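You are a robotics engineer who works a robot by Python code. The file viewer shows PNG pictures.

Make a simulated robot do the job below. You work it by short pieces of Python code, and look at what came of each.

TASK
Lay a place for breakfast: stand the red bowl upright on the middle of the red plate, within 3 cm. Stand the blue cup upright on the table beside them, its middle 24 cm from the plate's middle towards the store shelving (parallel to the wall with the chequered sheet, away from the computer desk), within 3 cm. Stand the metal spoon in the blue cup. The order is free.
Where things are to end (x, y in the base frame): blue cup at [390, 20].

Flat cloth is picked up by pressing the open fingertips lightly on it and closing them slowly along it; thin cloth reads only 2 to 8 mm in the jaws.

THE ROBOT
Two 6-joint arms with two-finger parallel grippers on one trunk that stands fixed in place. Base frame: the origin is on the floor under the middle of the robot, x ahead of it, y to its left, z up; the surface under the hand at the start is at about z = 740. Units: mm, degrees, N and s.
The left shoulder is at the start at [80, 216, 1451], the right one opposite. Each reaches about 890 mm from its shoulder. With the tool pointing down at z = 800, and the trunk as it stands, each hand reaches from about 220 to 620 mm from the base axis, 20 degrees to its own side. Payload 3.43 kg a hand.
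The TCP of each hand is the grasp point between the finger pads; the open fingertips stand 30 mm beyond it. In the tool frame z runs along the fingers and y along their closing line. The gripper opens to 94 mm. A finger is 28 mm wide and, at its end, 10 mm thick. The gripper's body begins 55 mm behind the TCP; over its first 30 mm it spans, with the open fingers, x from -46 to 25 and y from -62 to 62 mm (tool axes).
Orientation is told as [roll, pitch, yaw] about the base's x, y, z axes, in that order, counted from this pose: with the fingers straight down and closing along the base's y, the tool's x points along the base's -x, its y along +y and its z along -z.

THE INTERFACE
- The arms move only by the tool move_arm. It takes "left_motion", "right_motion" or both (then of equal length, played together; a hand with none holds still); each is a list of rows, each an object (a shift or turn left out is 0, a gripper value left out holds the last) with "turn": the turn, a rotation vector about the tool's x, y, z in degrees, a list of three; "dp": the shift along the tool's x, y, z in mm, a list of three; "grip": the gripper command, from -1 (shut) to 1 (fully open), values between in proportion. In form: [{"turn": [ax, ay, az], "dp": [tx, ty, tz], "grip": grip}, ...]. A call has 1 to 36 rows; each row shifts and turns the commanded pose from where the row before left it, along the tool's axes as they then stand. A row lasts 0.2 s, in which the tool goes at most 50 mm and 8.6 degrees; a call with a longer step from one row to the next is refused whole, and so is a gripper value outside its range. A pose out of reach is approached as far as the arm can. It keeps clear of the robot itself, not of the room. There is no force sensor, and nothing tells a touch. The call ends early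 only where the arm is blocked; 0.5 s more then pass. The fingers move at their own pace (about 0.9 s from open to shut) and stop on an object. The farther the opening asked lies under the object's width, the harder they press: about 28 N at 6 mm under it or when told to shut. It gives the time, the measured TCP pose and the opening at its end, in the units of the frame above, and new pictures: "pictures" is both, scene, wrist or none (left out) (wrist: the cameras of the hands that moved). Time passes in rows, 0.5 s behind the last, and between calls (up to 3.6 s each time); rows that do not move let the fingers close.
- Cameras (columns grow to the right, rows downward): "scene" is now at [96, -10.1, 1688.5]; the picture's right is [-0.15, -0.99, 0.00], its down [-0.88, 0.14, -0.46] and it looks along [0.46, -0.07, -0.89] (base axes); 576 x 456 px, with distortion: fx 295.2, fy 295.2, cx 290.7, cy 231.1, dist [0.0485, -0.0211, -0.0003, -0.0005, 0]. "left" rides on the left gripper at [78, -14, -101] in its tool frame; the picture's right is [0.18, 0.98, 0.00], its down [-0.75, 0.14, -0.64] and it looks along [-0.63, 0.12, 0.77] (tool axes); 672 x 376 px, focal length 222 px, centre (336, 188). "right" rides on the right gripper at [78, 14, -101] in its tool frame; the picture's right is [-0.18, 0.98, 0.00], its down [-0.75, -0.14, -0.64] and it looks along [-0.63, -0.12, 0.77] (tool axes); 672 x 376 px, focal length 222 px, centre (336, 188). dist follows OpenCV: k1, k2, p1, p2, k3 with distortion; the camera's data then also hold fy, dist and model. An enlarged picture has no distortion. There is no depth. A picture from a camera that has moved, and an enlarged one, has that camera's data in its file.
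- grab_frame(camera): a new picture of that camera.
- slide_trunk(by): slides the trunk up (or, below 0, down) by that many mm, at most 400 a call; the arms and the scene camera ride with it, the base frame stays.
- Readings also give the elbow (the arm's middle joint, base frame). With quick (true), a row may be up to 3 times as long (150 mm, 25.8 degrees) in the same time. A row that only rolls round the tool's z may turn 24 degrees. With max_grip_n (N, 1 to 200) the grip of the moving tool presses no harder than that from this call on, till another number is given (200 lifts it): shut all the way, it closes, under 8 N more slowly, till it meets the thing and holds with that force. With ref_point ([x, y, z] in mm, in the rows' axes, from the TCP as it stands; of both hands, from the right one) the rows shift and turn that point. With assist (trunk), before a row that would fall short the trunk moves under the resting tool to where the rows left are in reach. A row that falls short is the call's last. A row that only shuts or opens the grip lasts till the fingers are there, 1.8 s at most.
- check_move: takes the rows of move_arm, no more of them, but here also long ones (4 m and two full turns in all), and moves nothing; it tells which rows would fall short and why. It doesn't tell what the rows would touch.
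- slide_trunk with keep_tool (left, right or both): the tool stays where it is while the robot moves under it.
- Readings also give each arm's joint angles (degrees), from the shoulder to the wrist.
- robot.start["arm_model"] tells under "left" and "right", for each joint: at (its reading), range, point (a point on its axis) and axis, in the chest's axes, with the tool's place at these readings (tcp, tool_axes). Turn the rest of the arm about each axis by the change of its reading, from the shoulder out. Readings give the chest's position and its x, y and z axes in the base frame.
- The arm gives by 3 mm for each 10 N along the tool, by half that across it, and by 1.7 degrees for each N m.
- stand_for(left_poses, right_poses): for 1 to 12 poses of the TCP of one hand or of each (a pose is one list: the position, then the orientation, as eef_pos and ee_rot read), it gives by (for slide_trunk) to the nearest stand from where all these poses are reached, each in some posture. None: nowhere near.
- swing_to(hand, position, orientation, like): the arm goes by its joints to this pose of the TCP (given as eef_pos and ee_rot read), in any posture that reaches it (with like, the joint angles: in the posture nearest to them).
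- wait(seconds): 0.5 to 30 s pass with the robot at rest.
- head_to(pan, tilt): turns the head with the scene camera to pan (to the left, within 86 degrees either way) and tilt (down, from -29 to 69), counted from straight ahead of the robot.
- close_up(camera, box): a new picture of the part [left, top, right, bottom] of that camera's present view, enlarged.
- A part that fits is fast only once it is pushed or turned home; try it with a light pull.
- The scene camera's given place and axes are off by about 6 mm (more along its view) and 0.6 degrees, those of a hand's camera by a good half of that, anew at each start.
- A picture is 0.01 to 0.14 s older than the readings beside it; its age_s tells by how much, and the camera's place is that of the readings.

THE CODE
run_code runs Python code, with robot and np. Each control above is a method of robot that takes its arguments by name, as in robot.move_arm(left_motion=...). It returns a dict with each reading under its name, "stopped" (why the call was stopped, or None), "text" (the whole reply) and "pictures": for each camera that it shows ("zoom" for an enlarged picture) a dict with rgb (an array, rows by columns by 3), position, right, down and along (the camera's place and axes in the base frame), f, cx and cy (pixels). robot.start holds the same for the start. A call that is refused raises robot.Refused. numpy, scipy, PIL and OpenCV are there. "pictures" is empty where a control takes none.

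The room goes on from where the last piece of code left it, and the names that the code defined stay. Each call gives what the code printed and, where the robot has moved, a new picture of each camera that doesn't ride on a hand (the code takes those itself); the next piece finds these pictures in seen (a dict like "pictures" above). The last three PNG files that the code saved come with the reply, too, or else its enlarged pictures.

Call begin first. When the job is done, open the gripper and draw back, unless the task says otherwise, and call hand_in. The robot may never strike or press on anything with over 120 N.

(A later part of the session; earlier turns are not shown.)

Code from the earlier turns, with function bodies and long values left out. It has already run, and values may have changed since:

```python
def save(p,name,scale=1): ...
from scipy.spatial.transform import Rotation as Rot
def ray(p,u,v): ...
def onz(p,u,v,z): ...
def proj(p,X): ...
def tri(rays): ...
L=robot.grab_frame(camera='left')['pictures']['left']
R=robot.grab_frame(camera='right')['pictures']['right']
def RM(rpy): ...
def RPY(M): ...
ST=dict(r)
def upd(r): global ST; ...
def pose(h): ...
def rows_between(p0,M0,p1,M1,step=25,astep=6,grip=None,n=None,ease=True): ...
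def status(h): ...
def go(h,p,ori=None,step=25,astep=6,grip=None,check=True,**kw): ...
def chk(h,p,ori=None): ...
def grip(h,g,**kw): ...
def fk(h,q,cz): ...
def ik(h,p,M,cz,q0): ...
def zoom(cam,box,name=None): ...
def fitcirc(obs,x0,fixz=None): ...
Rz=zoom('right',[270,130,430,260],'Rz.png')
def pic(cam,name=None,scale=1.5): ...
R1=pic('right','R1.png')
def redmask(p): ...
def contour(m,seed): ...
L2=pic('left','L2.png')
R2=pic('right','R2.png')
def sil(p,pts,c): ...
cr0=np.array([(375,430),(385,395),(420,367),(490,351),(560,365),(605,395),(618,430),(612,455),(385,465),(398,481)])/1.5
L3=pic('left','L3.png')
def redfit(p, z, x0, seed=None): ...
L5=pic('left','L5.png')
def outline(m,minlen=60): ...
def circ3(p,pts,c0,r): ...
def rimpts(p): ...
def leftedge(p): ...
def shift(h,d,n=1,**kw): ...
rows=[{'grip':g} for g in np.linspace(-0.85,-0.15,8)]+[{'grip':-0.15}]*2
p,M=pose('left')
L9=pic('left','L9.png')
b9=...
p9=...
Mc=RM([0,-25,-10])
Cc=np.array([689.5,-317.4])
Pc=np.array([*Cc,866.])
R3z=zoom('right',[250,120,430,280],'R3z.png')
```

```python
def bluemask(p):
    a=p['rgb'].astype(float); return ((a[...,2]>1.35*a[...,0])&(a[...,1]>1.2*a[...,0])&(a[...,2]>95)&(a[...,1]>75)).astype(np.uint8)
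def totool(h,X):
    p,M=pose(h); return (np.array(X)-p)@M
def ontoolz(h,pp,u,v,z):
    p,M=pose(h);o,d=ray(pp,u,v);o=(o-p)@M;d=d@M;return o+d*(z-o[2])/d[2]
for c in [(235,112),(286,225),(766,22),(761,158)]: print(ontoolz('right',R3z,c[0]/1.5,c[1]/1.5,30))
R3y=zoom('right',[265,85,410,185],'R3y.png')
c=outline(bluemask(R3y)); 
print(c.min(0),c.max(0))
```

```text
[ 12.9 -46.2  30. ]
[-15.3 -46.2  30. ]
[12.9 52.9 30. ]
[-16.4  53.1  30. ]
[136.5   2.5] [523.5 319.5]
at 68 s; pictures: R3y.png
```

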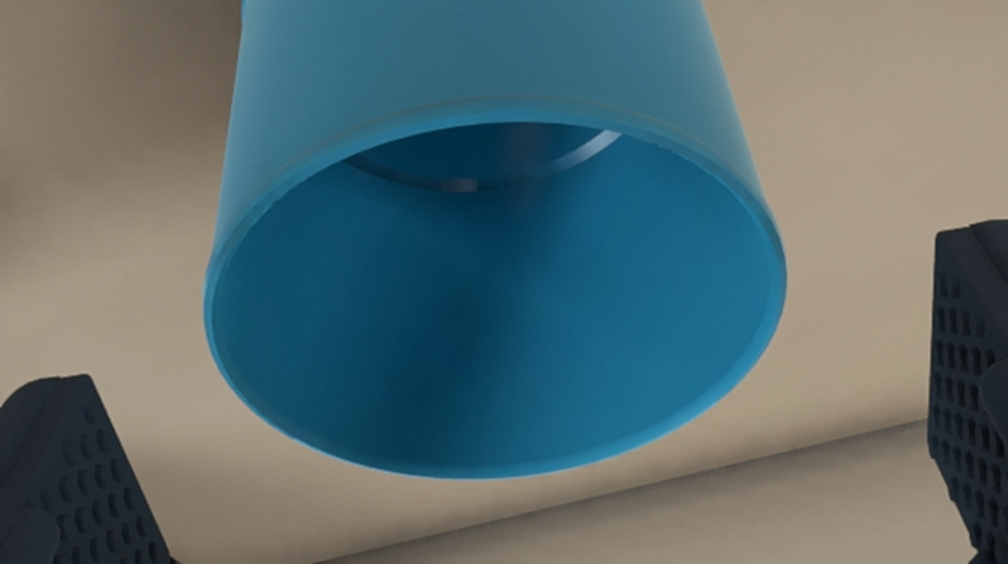

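```python
cr3=np.array([(204,305),(215,250),(260,190),(340,140),(430,110),(520,103),(620,115),(710,160),(765,210),(787,275),(770,340),(710,405),(620,452),(480,480),(370,468),(280,432),(222,372)])/1.5
for z in (885,889,893):
    x,e=fitcirc([(R3y,cr3)],[690,-317,z,42],z);print(z,x,e,totool('right',[x[0],x[1],z]))
print(fitcirc([(R3y,cr3),(Rz,cr0)],[690,-317,889,42]))
print(totool('right',Pc))
```

```text
885 [ 692.  -319.   882.7   44.4] 0.522377500853107 [-12.3  -1.2  71.5]
889 [ 686.9 -317.5  889.    42.9] 0.5044918768429756 [-9.1 -0.6 65.6]
893 [ 681.8 -315.9  892.7   41.4] 0.4866079615662648 [-5.9 -0.  59.8]
(array([ 685.3, -317.2,  890.5,   42.2]), np.float64(0.8134568827912314))
[-1.7 -0.  87.6]
at 68 s; pictures: none, as the robot has not moved
```

```python
Pc=np.array([686.5,-321.2,866.])
go('right',Pc-Mc[:,2]*58,Mc,step=10)
R4=pic('right','R4.png')
R4z=zoom('right',[230,90,450,230],'R4z.png')
```

```text
right pos [663.0, -317.0, 919.1] rot [-0.2, -24.9, -9.6] w 94.0 q [9.9, 25.0, 0.0, 65.8, 0.0, -65.8, -0.2] elbow [264.0, -248.1, 1138.5] chest z 1450.8 stopped None
at 70 s; pictures: scene, R4.png, R4z.png
```

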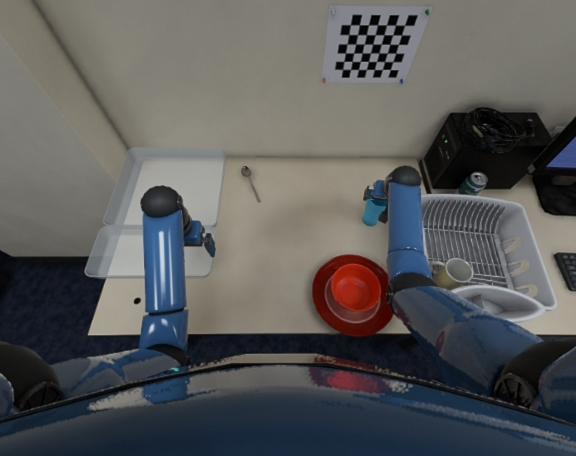

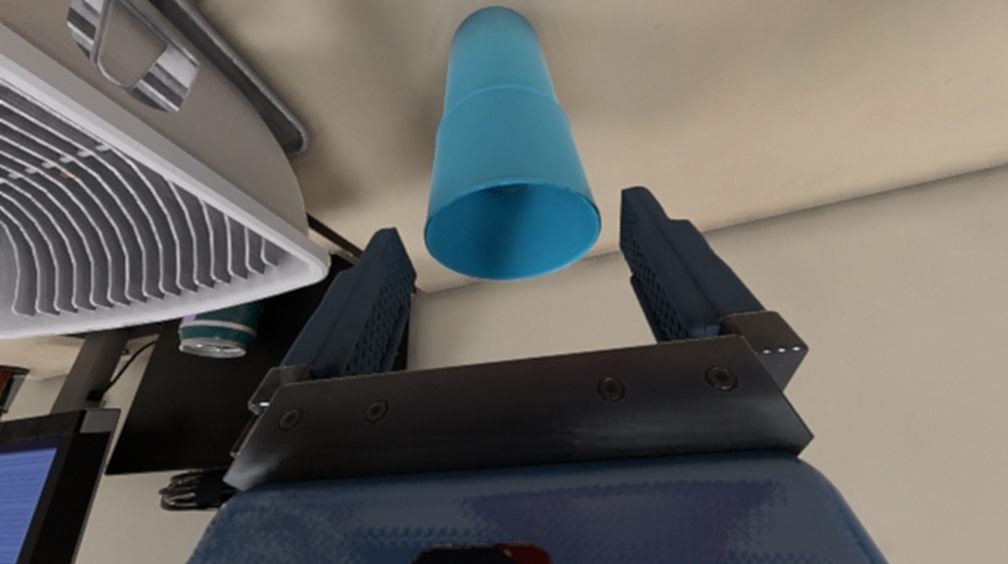

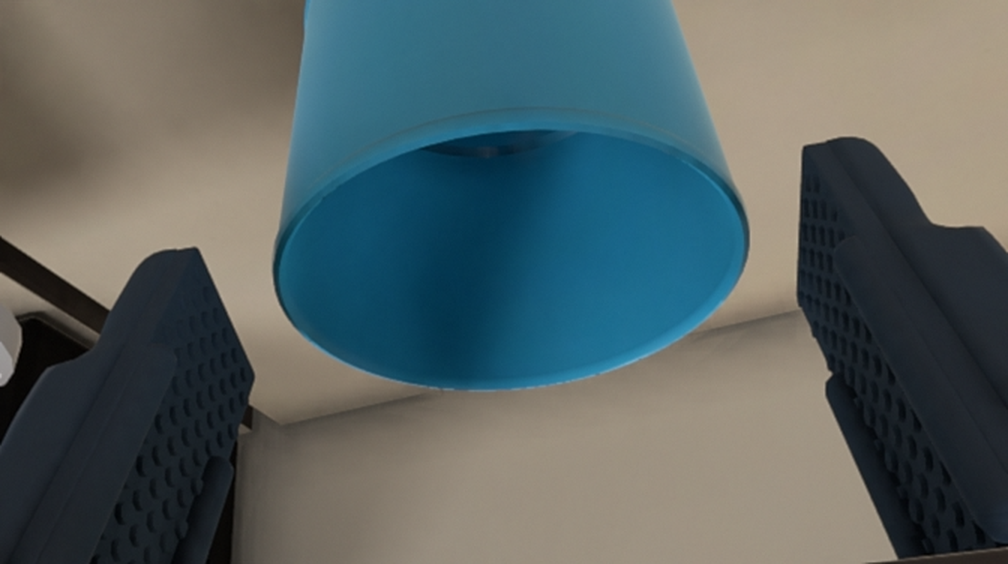

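```python
cr4=np.array([(273,270),(285,220),(340,165),(430,125),(530,113),(630,125),(710,165),(748,230),(735,285),(680,342),(590,378),(490,390),(400,381),(320,347),(285,312)])/1.5
x,e=fitcirc([(R4z,cr4)],[690,-317,890,42],890);t=totool('right',[x[0],x[1],890]);print(x,e,t)
p,M=pose('right')
dy=t[1]-3.6; print(dy)
if abs(dy)<4:
    shift('right',M[:,1]*dy)
    upd(robot.move_arm(right_motion=[{'dp':[0,0,5]}]*4));status('right')
    R5=pic('right','R5.png')
```

```text
[ 684.5 -317.5  889.7   42.3] 0.847648219341113 [-7.   3.2 35.3]
-0.35843280337737227
right pos [662.9, -317.0, 919.1] rot [-0.2, -24.9, -9.7] w 94.0 q [9.9, 24.9, 0.0, 65.8, 0.0, -65.8, -0.2] elbow [264.0, -248.1, 1138.5] chest z 1450.8 stopped None
right pos [669.8, -319.9, 901.6] rot [-0.2, -24.9, -9.7] w 94.0 q [10.0, 27.1, 0.0, 59.1, 0.1, -61.3, -0.3] elbow [271.3, -249.3, 1146.0] chest z 1450.8 stopped None
at 71 s; pictures: scene, R5.png
```

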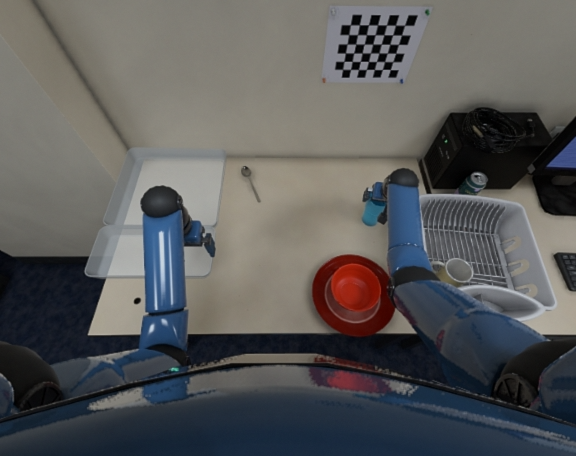

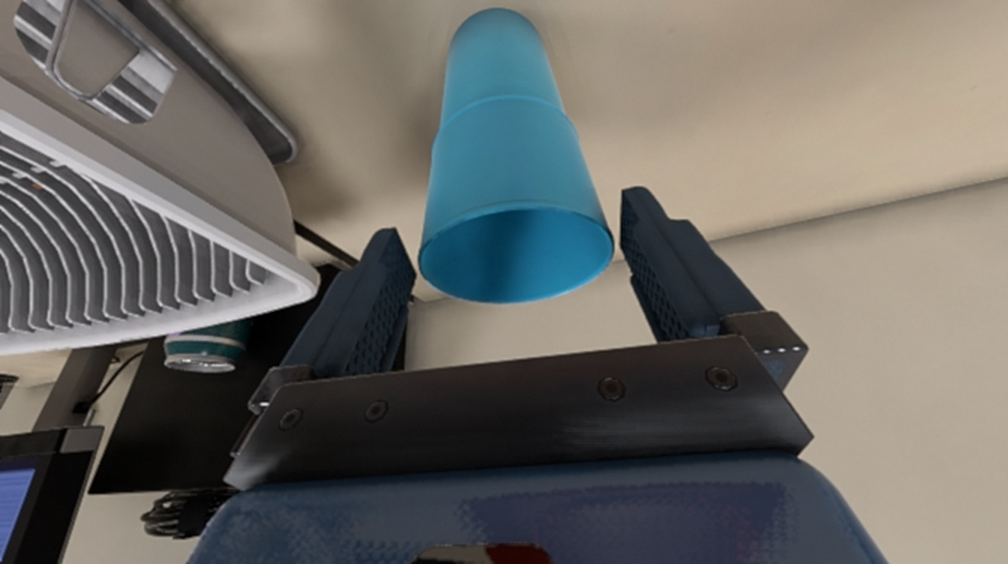

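```python
upd(robot.move_arm(right_motion=[{'dp':[-0.6,0,5]}]*5));status('right')
R6=pic('right','R6.png')
grip('right',-1,max_grip_n=14)
upd(robot.wait(seconds=0.5));status('right')
R7=pic('right','R7.png')
```

```text
right pos [683.0, -322.3, 879.2] rot [-0.2, -24.9, -9.7] w 94.0 q [10.0, 31.5, 0.0, 47.8, 0.1, -54.3, -0.4] elbow [293.2, -253.2, 1161.0] chest z 1450.8 stopped None
right pos [682.9, -322.0, 879.3] rot [-0.1, -25.3, -9.7] w 83.8 q [10.0, 31.2, 0.0, 48.0, 0.1, -54.0, -0.4] elbow [294.6, -254.2, 1162.2] chest z 1450.8 stopped None
right pos [683.1, -321.9, 879.3] rot [-0.1, -25.3, -9.7] w 83.5 q [10.0, 31.3, 0.0, 47.9, 0.1, -53.9, -0.3] elbow [297.8, -254.3, 1163.0] chest z 1450.8 stopped None
at 74 s; pictures: scene, R6.png, R7.png
```

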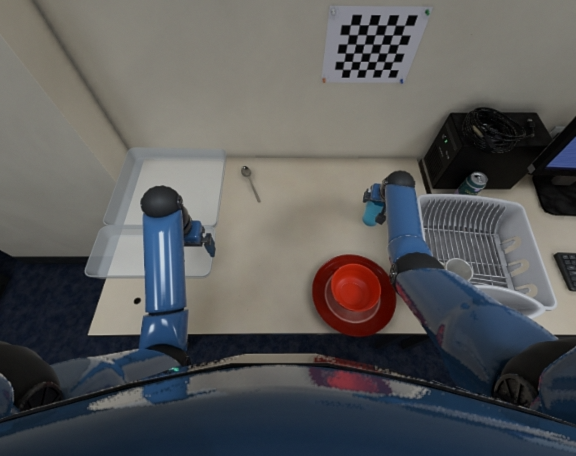

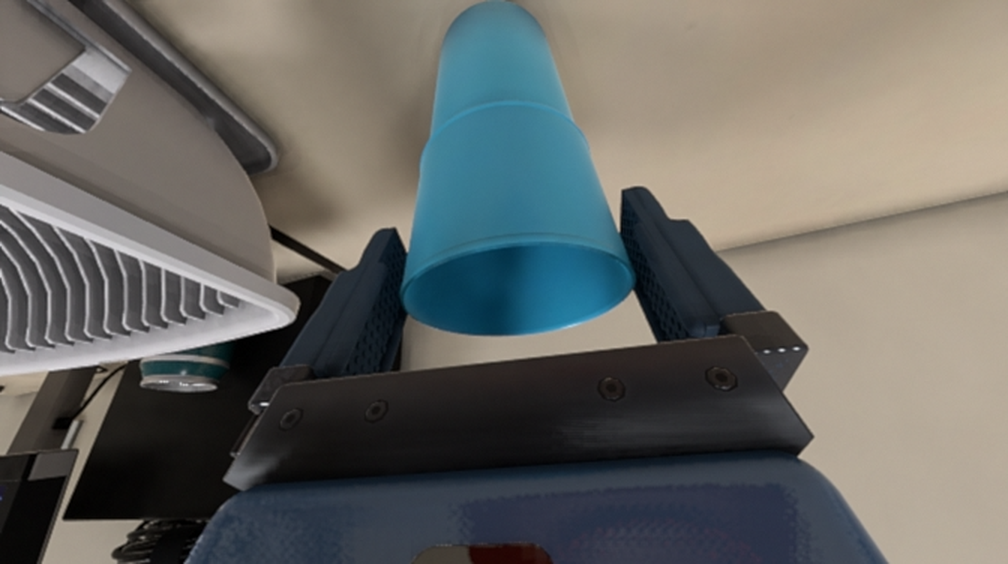

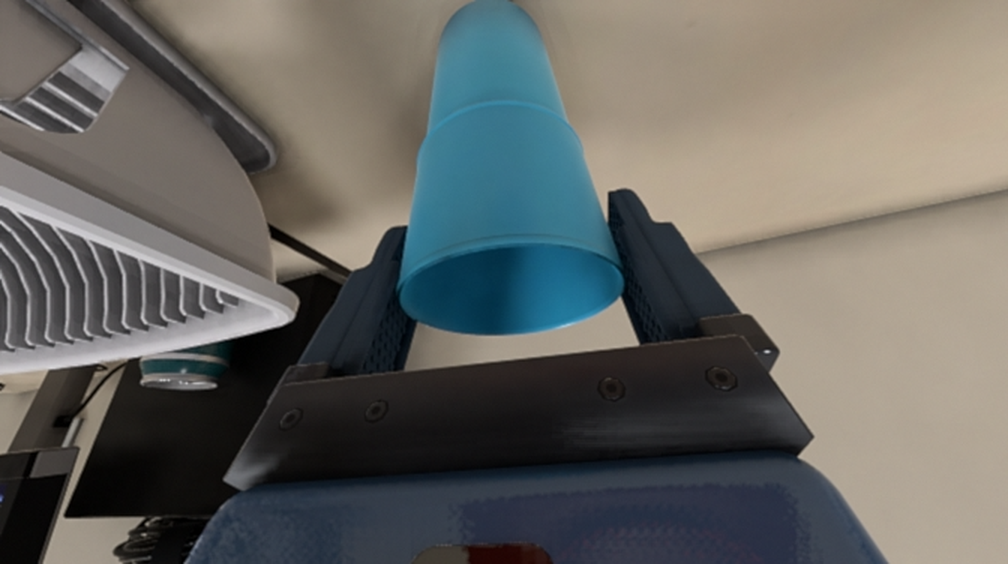

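```python
Pcg,Mcg=pose('right')
go('left',[470,360,990],[0,0,0],step=35)
go('right',Pcg+[0,0,25],Mcg,step=8)
R8=pic('right','R8.png')
if ST['right_grip_width']>80:
    go('right',[670,-300,985],Mcg,step=18)
    go('right',[560,-20,985],[0,-25,22],step=24,astep=4)
    go('right',[400,20,925],[0,-25,35],step=20,astep=4)
R9=pic('right','R9.png')
```

```text
left pos [470.2, 363.2, 988.7] rot [-0.1, -0.1, 0.3] w 94.2 q [20.8, 11.8, 0.0, 101.6, 0.1, -113.3, -20.5] elbow [183.2, 252.3, 1108.4] chest z 1450.8 stopped None
right pos [684.6, -320.9, 903.4] rot [-0.1, -25.1, -9.6] w 83.5 q [9.9, 29.7, 0.0, 55.4, 0.0, -59.9, -0.2] elbow [287.9, -252.5, 1159.6] chest z 1450.8 stopped None
right pos [667.7, -300.9, 986.7] rot [0.0, -25.3, -10.1] w 83.5 q [7.8, 25.3, 0.0, 77.1, -1.1, -77.1, 2.4] elbow [267.9, -241.8, 1139.1] chest z 1450.8 stopped None
right pos [561.2, -19.1, 984.0] rot [0.0, -24.9, 21.9] w 83.5 q [-22.3, 13.2, 0.0, 94.8, -0.2, -83.0, 0.4] elbow [193.2, -170.5, 1107.4] chest z 1450.8 stopped None
right pos [399.9, 19.0, 924.5] rot [-0.1, -25.3, 35.3] w 83.5 q [-36.6, -7.4, 0.0, 108.2, -0.7, -75.6, 1.4] elbow [74.3, -219.6, 1086.3] chest z 1450.8 stopped None
at 85 s; pictures: scene, R8.png, R9.png
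```

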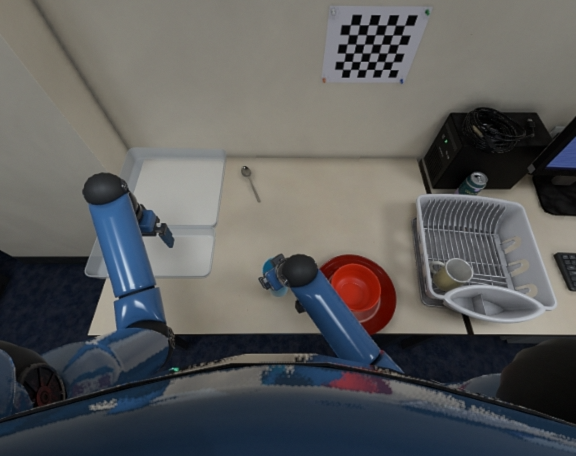

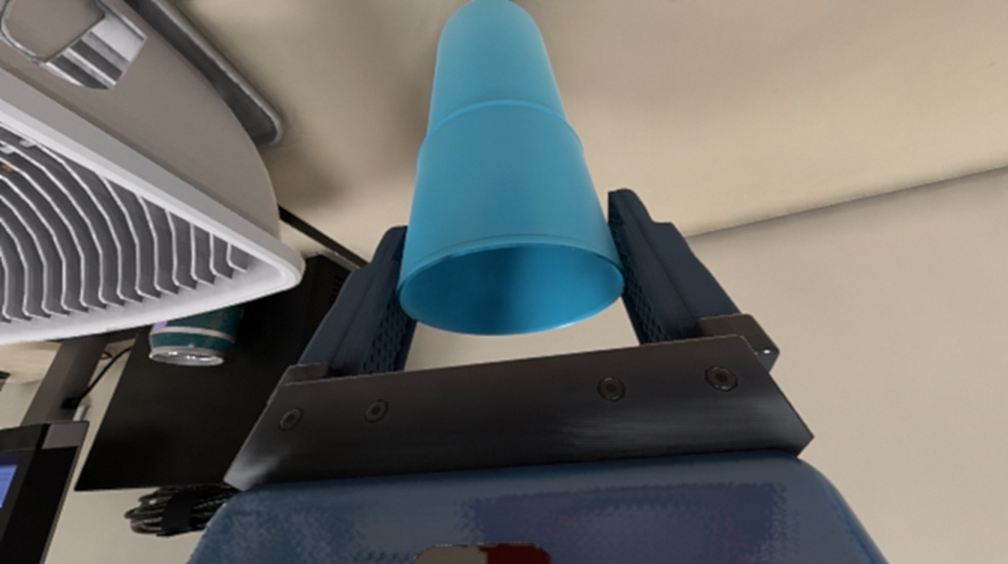

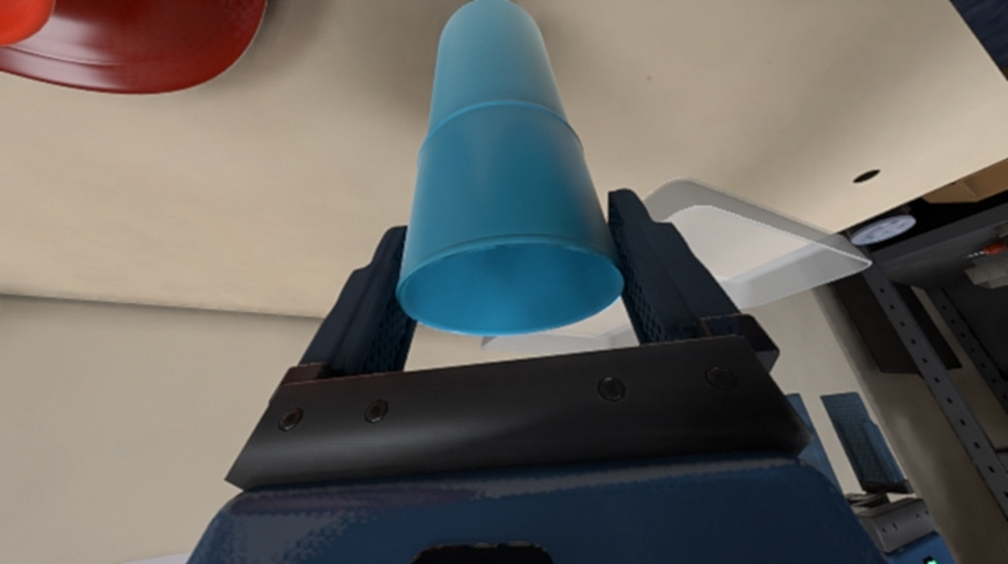

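```python
Mp=RM([0,-25.2,35])
go('right',[390.5,19,892],Mp,step=10)
p,M=pose('right')
shift('right',[390.5-p[0],19-p[1],879-p[2]],n=5)
R10=pic('right','R10.png')
shift('right',[0,0,-1])
upd(robot.wait(seconds=0.5))
R11=pic('right','R11.png')
```

```text
right pos [389.0, 19.9, 891.4] rot [-0.1, -25.3, 35.3] w 83.5 q [-37.7, -8.7, 0.0, 103.7, -1.3, -69.8, 2.7] elbow [68.0, -227.4, 1088.7] chest z 1450.8 stopped None
right pos [391.9, 18.2, 879.9] rot [-0.1, -25.3, 35.2] w 83.5 q [-37.4, -8.5, 0.0, 101.1, -1.2, -67.4, 2.4] elbow [66.2, -226.2, 1085.9] chest z 1450.8 stopped None
right pos [392.1, 18.2, 879.8] rot [-0.1, -25.3, 35.2] w 83.5 q [-37.4, -8.4, 0.0, 101.1, -1.2, -67.4, 2.4] elbow [66.2, -226.2, 1085.9] chest z 1450.8 stopped None
at 89 s; pictures: scene, R10.png, R11.png
```

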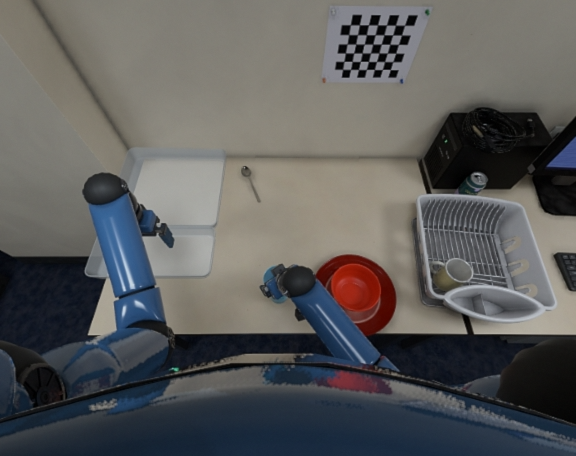

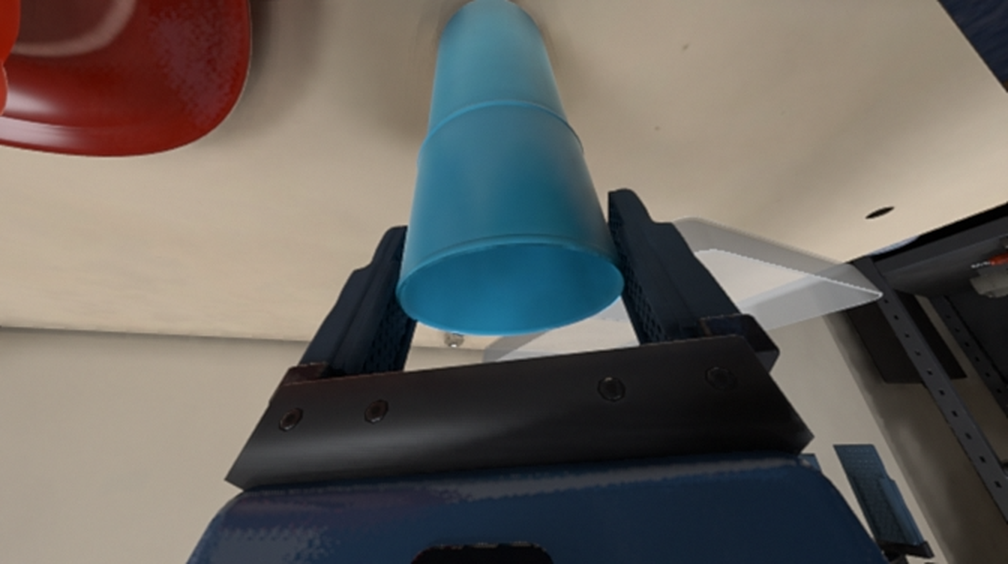

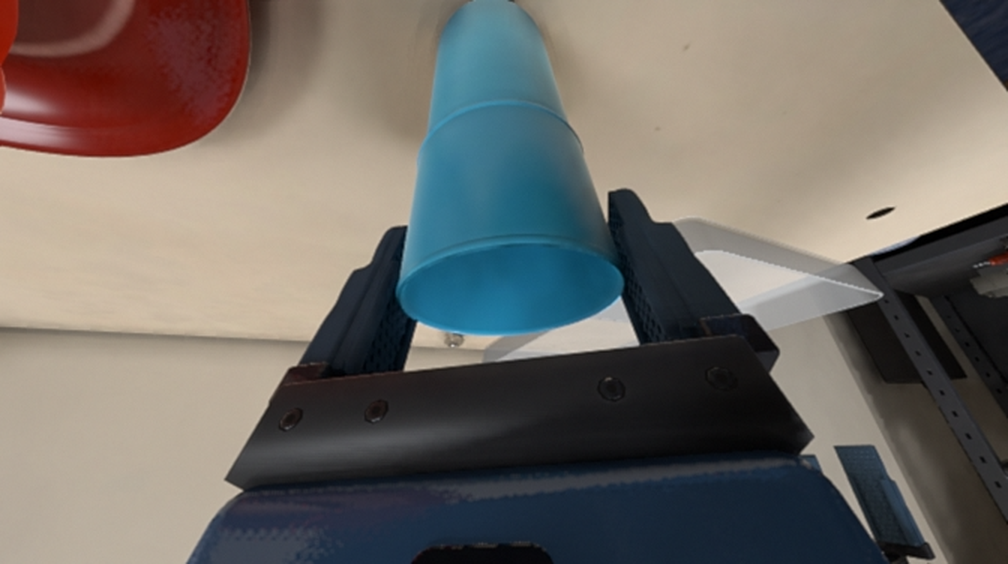

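```python
upd(robot.move_arm(right_motion=[{'grip':0.85},{'grip':0.92},{'grip':1},{'grip':1},{'grip':1}]));status('right')
R12=pic('right','R12.png')
upd(robot.move_arm(right_motion=[{'dp':[0,0,-4]}]+[{'dp':[0,0,-8]}]*6+[{'dp':[0,0,-14]}]*3));status('right')
R13=pic('right','R13.png')
```

```text
right pos [391.8, 18.3, 878.9] rot [0.0, -24.9, 34.9] w 94.1 q [-37.4, -8.2, 0.0, 100.9, -1.2, -67.6, 2.8] elbow [68.7, -226.3, 1083.4] chest z 1450.8 stopped None
right pos [358.9, -3.9, 965.4] rot [-0.1, -25.0, 34.9] w 94.1 q [-38.1, -13.9, 0.0, 121.2, -1.4, -82.3, 3.1] elbow [41.3, -246.7, 1088.3] chest z 1450.8 stopped None
at 92 s; pictures: scene, R12.png, R13.png
```

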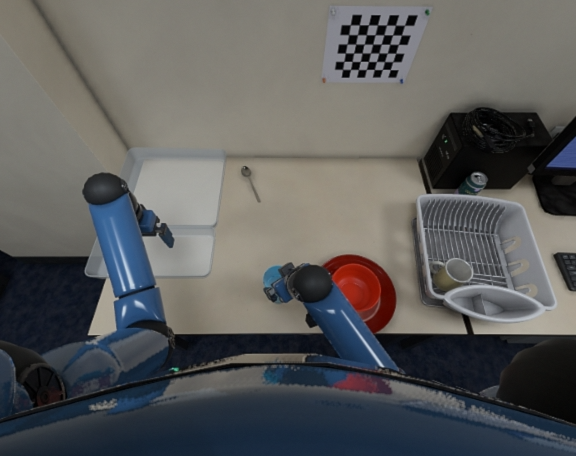

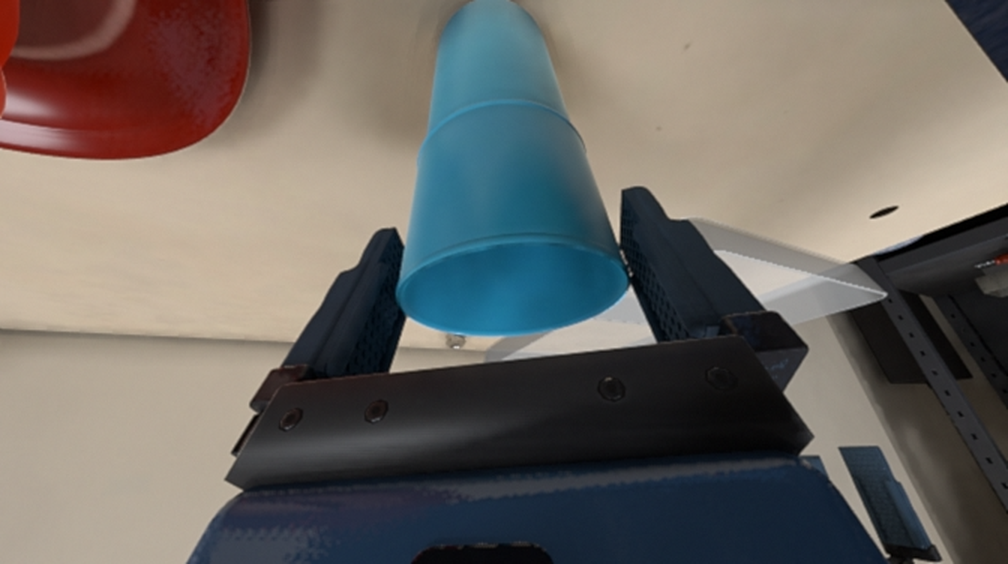

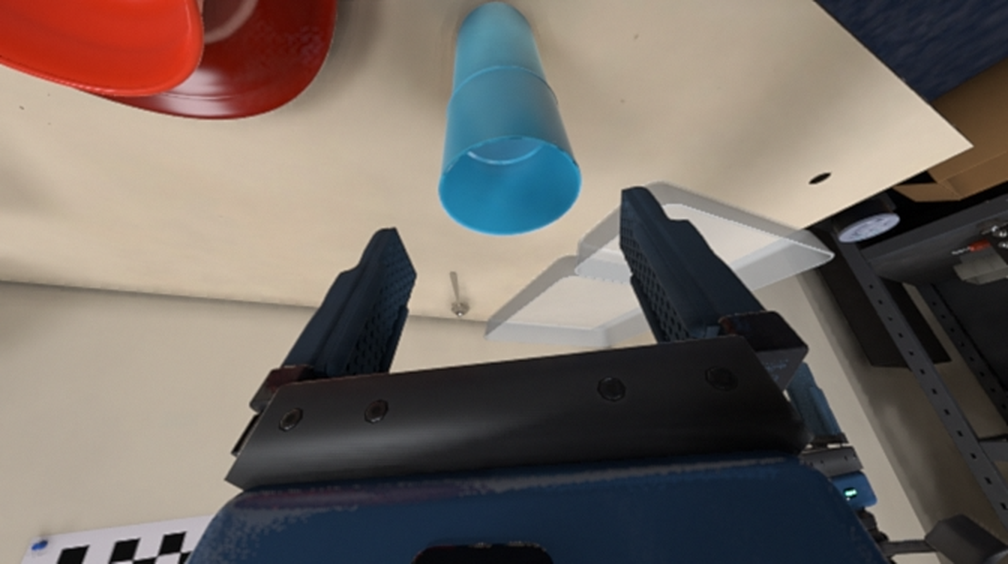

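```python
cr13=np.array([(439,188),(448,163),(475,143),(515,135),(555,146),(578,168),(580,192),(560,220),(505,236),(465,226),(445,208)])/1.5
print('cup',fitcirc([(R13,cr13)],[391,20,890,42],890))
go('right',[400,-120,1050],[0,-35,15],step=25)
Pp,Mpk,_=fk('right',[25,50,0,95,0,-90,0],1450.8);print(Pp,RPY(Mpk))
chk('right',Pp,Mpk)
sp_end=tri([ray(R,842/1.5,260/1.5),ray(R13,453/1.5,272/1.5)]);print(sp_end)
print(tri([ray(L,177/1.5,250/1.5),ray(L3,209/1.5,291/1.5),ray(L5,143/1.5,337/1.5),ray(L2,300/1.5,217/1.5)]))
for th in (30,35,40):
  for cz in (1250,1220,1190,1160):
    Ms=RM([0,-th,21.5]);q,e=ik('left',np.array([772,114,772.]),Ms,cz,[-10,50,0,30,30,-50,-30])
    print(th,cz,q,round(e,1),fk('left',q,cz)[2][3])
```

```text
cup (array([392.1,  24.4, 889.8,  42.5]), np.float64(1.1114243030476774))
right pos [401.9, -119.7, 1047.6] rot [0.3, -35.0, 14.6] w 94.1 q [-17.2, -18.4, 0.0, 137.1, -1.1, -83.6, 2.2] elbow [5.8, -238.5, 1095.0] chest z 1450.8 stopped None
[ 698.5 -503.9 1367.8] [  0. -55. -25.]
every row is in reach
(array([767.1, 107.9, 743.4]), [0.3773365647226914, 0.3773365647226003])
(array([764.5,  99.6, 744.6]), [0.19034754855739242, 1.150382067421715, 1.6817609089238381, 0.7643402338684211])
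30 1250 [-13.1  53.7   0.   21.7 -21.1 -52.   44.3] 0.0 [ 386.4  144.2 1065.4]
30 1220 [-13.1  49.1   0.   36.5 -18.9 -61.5  40.1] 0.0 [ 371.1  147.8 1010.9]
30 1190 [-13.1  47.7   0.   44.5 -17.9 -67.9  37.8] 0.0 [366.2 148.9 973.9]
30 1160 [-13.1  47.5   0.   50.3 -17.3 -73.2  36. ] 0.0 [365.4 149.1 942.8]
35 1250 [-14.   48.1   0.   31.  -24.9 -52.2  46.1] 0.0 [ 366.6  144.5 1035.9]
35 1220 [-14.   45.4   0.   41.8 -22.7 -59.6  42.2] 0.0 [356.5 147.  992.3]
35 1190 [-14.   44.5   0.   49.  -21.5 -65.4  39.6] 0.0 [352.8 147.9 957.6]
35 1160 [-14.   44.4   0.   54.5 -20.7 -70.5  37.5] 0.0 [352.6 148.  927.3]
40 1250 [-14.8  44.7   0.   35.7 -29.6 -50.3  49.3] 0.0 [ 352.6  143.9 1018.5]
40 1220 [-14.8  42.5   0.   45.3 -27.  -56.9  44.9] 0.0 [343.9 146.2 978. ]
40 1190 [-14.8  41.7   0.   52.2 -25.4 -62.3  41.8] 0.0 [340.6 147.1 944.2]
40 1160 [-14.8  41.7   0.   57.6 -24.3 -67.2  39.3] 0.0 [340.6 147.1 914.2]
at 94 s; pictures: scene
```

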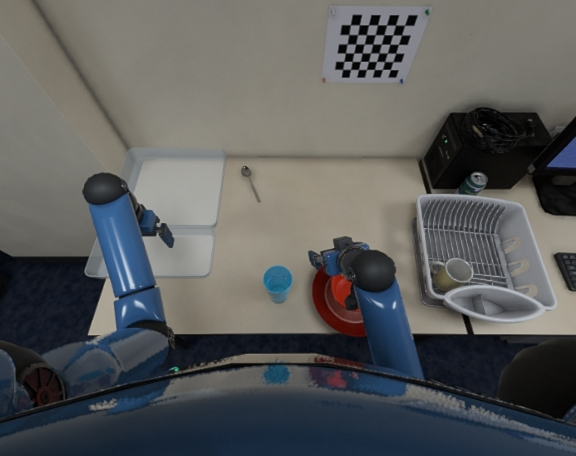

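```python
go('right',Pp,Mpk,step=35)
Ms=RM([0,-35,21.5])
chk('left',[750,105,1110],Ms)
go('left',[750,105,1110],Ms,step=30,astep=5)
upd(robot.slide_trunk(by=-120));status('left');status('right')
```

```text
right pos [698.7, -501.8, 1370.6] rot [0.1, -54.8, -24.6] w 94.1 q [25.0, 50.5, 0.0, 94.7, 0.5, -90.4, -0.3] elbow [353.8, -344.4, 1251.1] chest z 1450.8 stopped None
every row is in reach
left pos [751.6, 102.0, 1108.0] rot [0.3, -34.6, 21.2] w 94.2 q [-15.6, 42.2, 0.0, 66.9, -20.4, -81.0, 35.0] elbow [342.2, 140.9, 1207.4] chest z 1450.8 stopped None
left pos [749.1, 103.9, 989.3] rot [0.2, -34.7, 21.1] w 94.2 q [-15.5, 42.1, 0.0, 66.9, -20.4, -80.7, 35.0] elbow [340.1, 141.6, 1090.1] chest z 1334.4 stopped None
right pos [699.9, -502.5, 1250.3] rot [0.0, -54.9, -24.5] w 94.1 q [25.0, 50.2, 0.0, 94.7, 0.4, -90.1, -0.3] elbow [354.4, -344.1, 1130.8] chest z 1334.4 stopped None
at 104 s; pictures: scene
```

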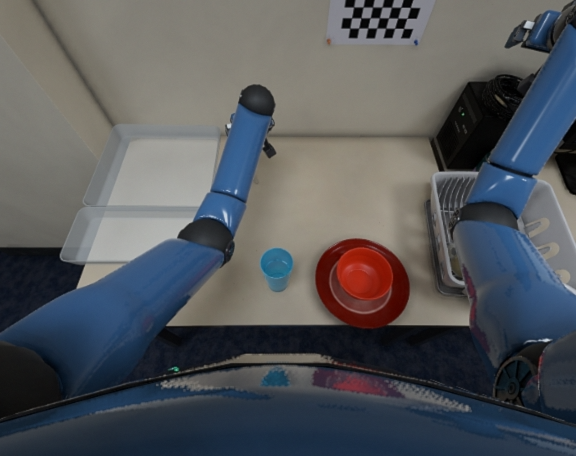

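```python
upd(robot.slide_trunk(by=-90));status('left');status('right')
S1=pic('left','S1.png')
go('left',[735,100,850],Ms,step=15)
S2=pic('left','S2.png')
```

```text
left pos [750.4, 103.0, 899.0] rot [0.2, -34.7, 21.1] w 94.2 q [-15.5, 42.2, 0.0, 66.9, -20.4, -80.9, 35.0] elbow [343.9, 144.1, 1000.9] chest z 1242.7 stopped None
right pos [698.5, -502.1, 1160.6] rot [0.0, -54.9, -24.5] w 94.1 q [24.9, 50.3, 0.0, 94.9, 0.4, -90.4, -0.2] elbow [352.8, -343.9, 1039.2] chest z 1242.7 stopped None
left pos [735.2, 99.1, 849.1] rot [0.1, -35.2, 21.8] w 94.2 q [-16.4, 37.8, 0.0, 66.0, -21.6, -75.9, 38.3] elbow [321.9, 148.1, 977.4] chest z 1242.7 stopped None
at 107 s; pictures: scene, S1.png, S2.png
```

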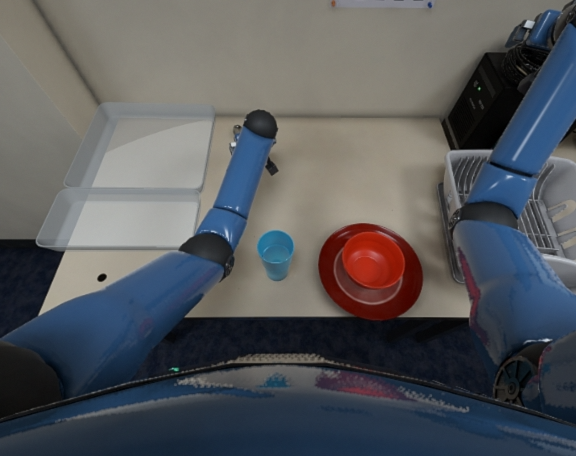

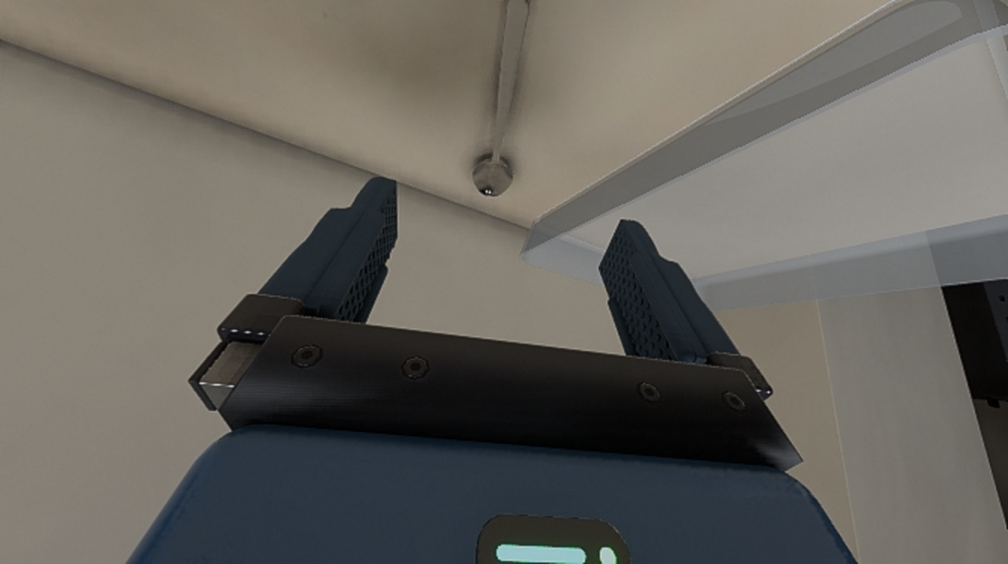

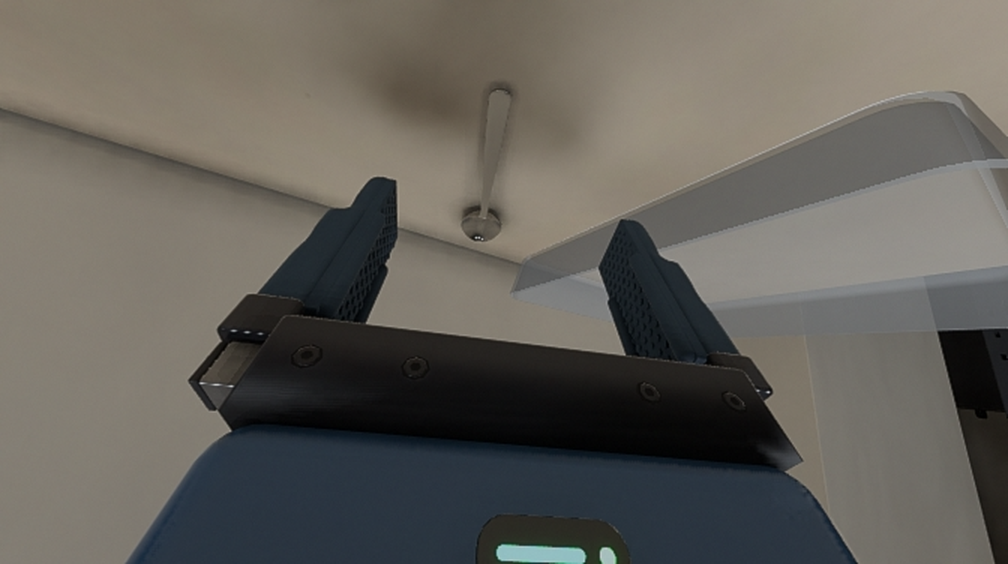

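```python
S2z=zoom('left',[270,45,380,175],'S2z.png')
go('left',[755,175,860],[0,-35,-20],step=15,astep=5)
S3=pic('left','S3.png')
```

```text
left pos [754.5, 175.6, 860.0] rot [0.0, -34.9, -20.3] w 94.2 q [0.1, 37.3, 0.0, 68.7, 12.0, -73.2, -20.4] elbow [329.7, 216.3, 975.7] chest z 1242.7 stopped None
at 110 s; pictures: scene, S2z.png, S3.png
```

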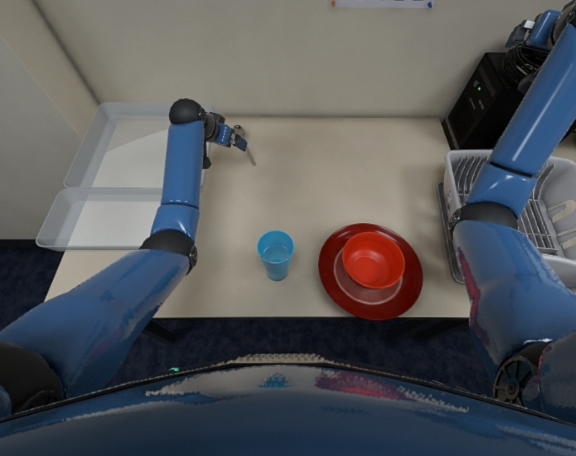

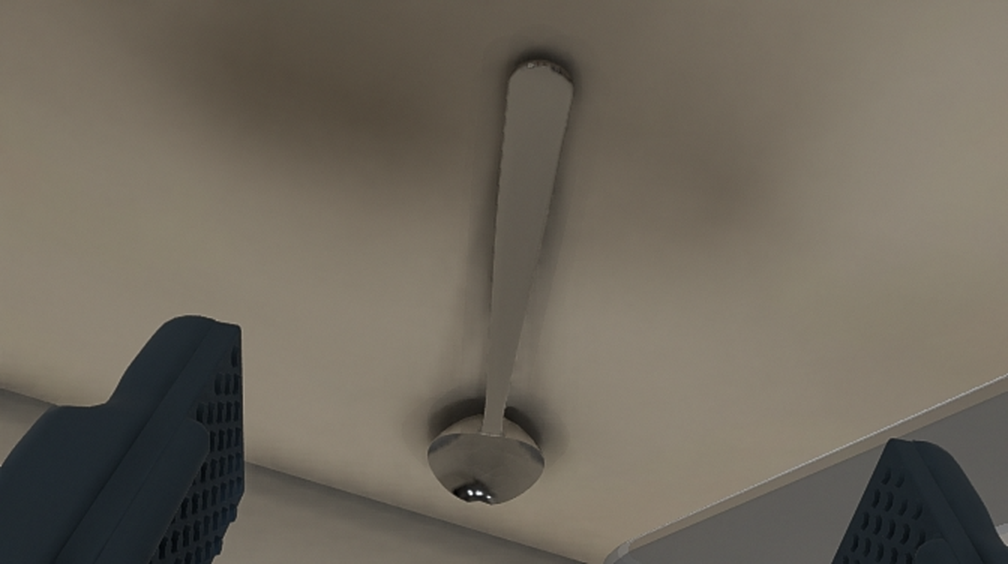

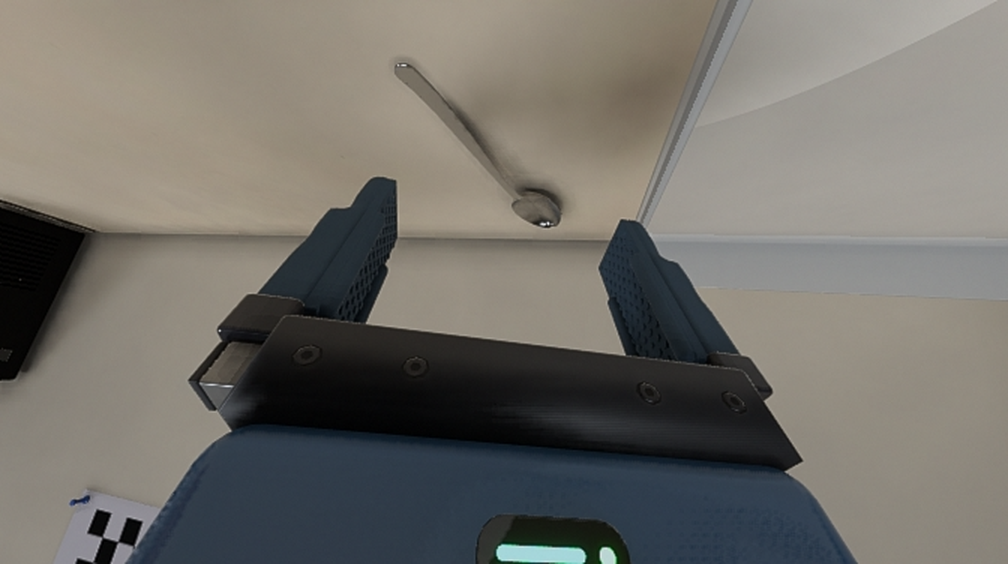

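```python
S3z=zoom('left',[245,30,395,160],'S3z.png')
# left camera bias from fingertips
for c in [(397,181),(396,238),(621,220),(599,268)]: print(ontoolz('left',S3,c[0]/1.5,c[1]/1.5,30))
```

```text
[ 15.3 -47.3  30. ]
[-12.7 -48.2  30. ]
[15.5 50.3 30. ]
[-11.9  50.6  30. ]
at 110 s; pictures: S3z.png
```

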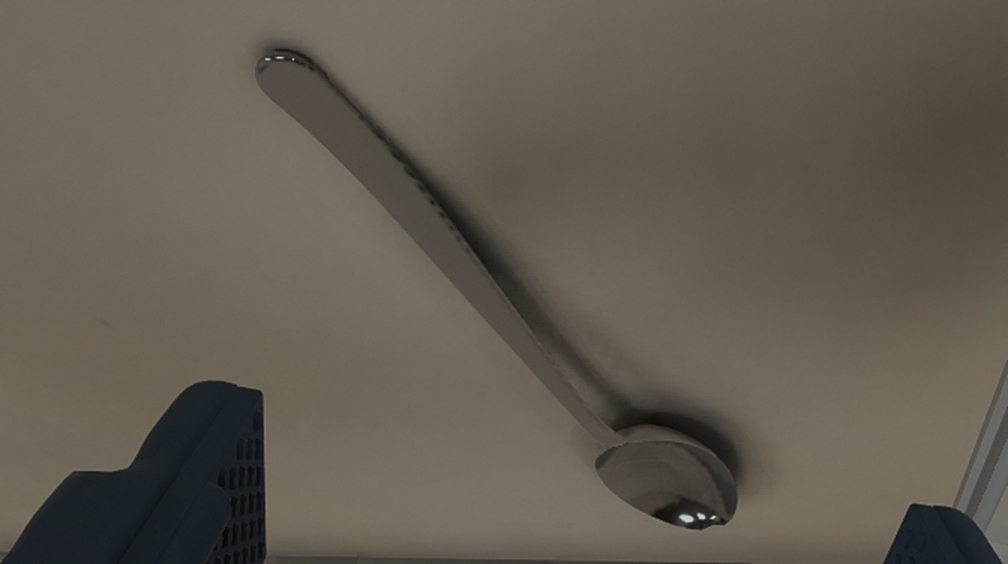

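```python
E=tri([ray(S2z,543/1.5,63/1.5),ray(S3z,270/1.5,58/1.5)]);N=tri([ray(S2z,492/1.5,434/1.5),ray(S3z,617/1.5,444/1.5)]);T=tri([ray(S2z,478/1.5,502/1.5),ray(S3z,718/1.5,524/1.5)])
print(E,N,T)
E=E[0];N=N[0];T=T[0]
u=(N-E)[:2];u/=np.linalg.norm(u);print('yaw',np.degrees(np.arctan2(u[1],u[0])),'len',np.linalg.norm(T-E))
nrm=np.array([-u[1],u[0],0])
def onplane(p,uv,P0,n):
    o,d=ray(p,*uv);return o+d*((P0-o)@n)/(d@n)
mid=[(290,80),(330,118),(375,163),(420,210),(465,265),(510,320),(555,375),(595,422)]
for m in mid:
    P=onplane(S3z,np.array(m)/1.5,E,nrm);print(round((P-E)[:2]@u,1),P)
print('width',np.linalg.norm(onz(S2z,506/1.5,110/1.5,744)-onz(S2z,569/1.5,120/1.5,744)))
print('spot',tri([ray(S2,306.5/1.5,96/1.5),ray(S1,323/1.5,15/1.5),ray(S3z,105/1.5,323/1.5)]))
```

```text
(array([762.5, 101. , 738.5]), [0.4968988701173505, 0.4968988701172271]) (array([879.2, 152.1, 754.2]), [0.5687364344613601, 0.5687364344611775]) (array([940.8, 177.5, 750.1]), [0.011834215460350819, 0.011834215460248956])
yaw 23.673982432403164 len 194.45262738858972
5.2 [767.2 103.  739.6]
15.4 [776.6 107.1 739.5]
28.1 [788.2 112.2 739.9]
42.2 [801.1 117.9 740.9]
58.2 [815.8 124.3 743.9]
76.1 [832.1 131.5 747.2]
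96.0 [850.4 139.5 750.9]
115.8 [868.5 147.5 754.1]
width 12.299353800632495
spot (array([838.4,   7.4, 738.1]), [0.8042438955089608, 0.7618226941403413, 0.2729346325227715])
at 110 s; pictures: none, as the robot has not moved
```

```python
yaw_s=23.5
u3=np.array([np.cos(np.radians(yaw_s)),np.sin(np.radians(yaw_s)),0]);n3=np.array([-u3[1],u3[0],0])
Ms=RM([0,-45,yaw_s])
Kc=np.array([E[0],E[1],740.7])+u3*62-n3*1.4
Ps=Kc-14*Ms[:,0]-30*Ms[:,2];print(Ps)
for cz in (1200,1185,1170):
    for d in (0,50,120):
        q,e=ik('left',Ps+[0,0,d],Ms,cz,[-10,50,0,30,-30,-50,40]);print(cz,d,q,round(e,1),fk('left',q,cz)[2][3])
def flipM(phi,yaw): return RM([0,-phi,yaw])@Rot.from_euler('z',180,degrees=True).as_matrix()
for cz in (1450,1400):
  for yw in (-90,-70,-50,-10,10,30):
    Mf=flipM(35,yw);Pf=np.array([392,22,890.])
    for q0 in ([0,0,0,100,0,-60,150],[0,0,0,100,0,-60,-150]):
        q,e=ik('left',Pf,Mf,cz,q0)
        if e<1: print(cz,yw,q)
```

```text
[809.5 119.9 771.8]
1200 0 [-14.4  52.    0.   28.4 -35.7 -48.1  54.5] 0.0 [ 379.3  138.6 1006.1]
1200 50 [-14.4  48.6   0.   44.2 -30.6 -58.5  46.1] 0.0 [367.6 141.6 988.2]
1200 120 [-14.4  49.3   0.   55.5 -27.8 -68.9  39.6] 0.0 [370.  141.  991.7]
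1185 0 [-14.4  50.2   0.   34.7 -33.6 -51.8  51.2] 0.0 [373.4 140.1 981.8]
1185 50 [-14.4  48.4   0.   47.2 -29.8 -61.   44.4] 0.0 [367.  141.8 972.3]
1185 120 [-14.4  49.8   0.   57.1 -27.4 -70.9  38.5] 0.0 [371.9 140.5 979.6]
1170 0 [-14.4  49.3   0.   39.3 -32.1 -54.9  48.7] 0.0 [370.  141.  961.7]
1170 50 [-14.4  48.4   0.   49.9 -29.1 -63.3  42.9] 0.0 [367.1 141.8 957.4]
1170 120 [-14.4  50.5   0.   58.6 -27.1 -72.8  37.5] 0.0 [374.2 140.  968. ]
1450 -90 [-13.7  -5.5   0.   97.2  34.1 -83.5 102.2]
1450 -70 [-17.  -11.3   0.  102.6  29.  -70.9 122.4]
1450 -50 [-23.7 -15.4   0.  106.1  17.1 -59.7 149.1]
1450 -10 [ -41.5  -14.8    0.   105.6  -19.9  -61.5 -143.5]
1450 10 [ -47.6  -10.3    0.   101.8  -30.4  -73.3 -118.2]
1450 30 [-50.3  -4.4   0.   95.9 -34.5 -85.8 -98.9]
1400 -90 [-13.7  -5.6   0.  106.2  33.9 -91.  107.2]
1400 -70 [-17.  -11.4   0.  111.7  27.8 -78.8 126.8]
1400 -50 [-23.7 -15.6   0.  115.3  15.9 -68.3 152. ]
1400 -10 [ -41.5  -15.     0.   114.8  -18.6  -69.9 -146.7]
1400 10 [ -47.6  -10.4    0.   110.8  -29.3  -81.1 -122.8]
1400 30 [ -50.3   -4.4    0.   105.   -34.5  -93.2 -104. ]
at 110 s; pictures: none, as the robot has not moved
```

```python
go('left',Ps+[-5,0,130],Ms,step=15,astep=5,grip=-0.25)
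upd(robot.slide_trunk(by=-52));status('left');status('right')
go('left',Ps+[0,0,28],Ms,step=10)
S4=pic('left','S4.png')
S4z=zoom('left',[270,80,420,200],'S4z.png')
```

```text
left pos [806.7, 119.2, 901.8] rot [-0.4, -45.1, 23.7] w 34.8 q [-14.5, 47.7, 0.0, 52.8, -28.5, -65.2, 41.9] elbow [366.8, 143.2, 1025.5] chest z 1242.7 stopped None
left pos [804.9, 119.5, 849.6] rot [-0.3, -45.0, 23.7] w 34.8 q [-14.5, 47.6, 0.0, 53.1, -28.4, -65.3, 41.7] elbow [362.2, 141.6, 972.7] chest z 1190.6 stopped None
right pos [698.2, -502.6, 1109.5] rot [0.0, -54.9, -24.5] w 94.1 q [25.0, 50.3, 0.0, 94.9, 0.4, -90.4, -0.3] elbow [356.4, -341.7, 988.2] chest z 1190.6 stopped None
left pos [811.6, 118.8, 800.8] rot [0.4, -45.3, 23.2] w 34.8 q [-14.5, 49.4, 0.0, 40.6, -31.9, -56.1, 47.8] elbow [370.6, 141.8, 981.8] chest z 1190.6 stopped None
at 116 s; pictures: scene, S4.png, S4z.png
```

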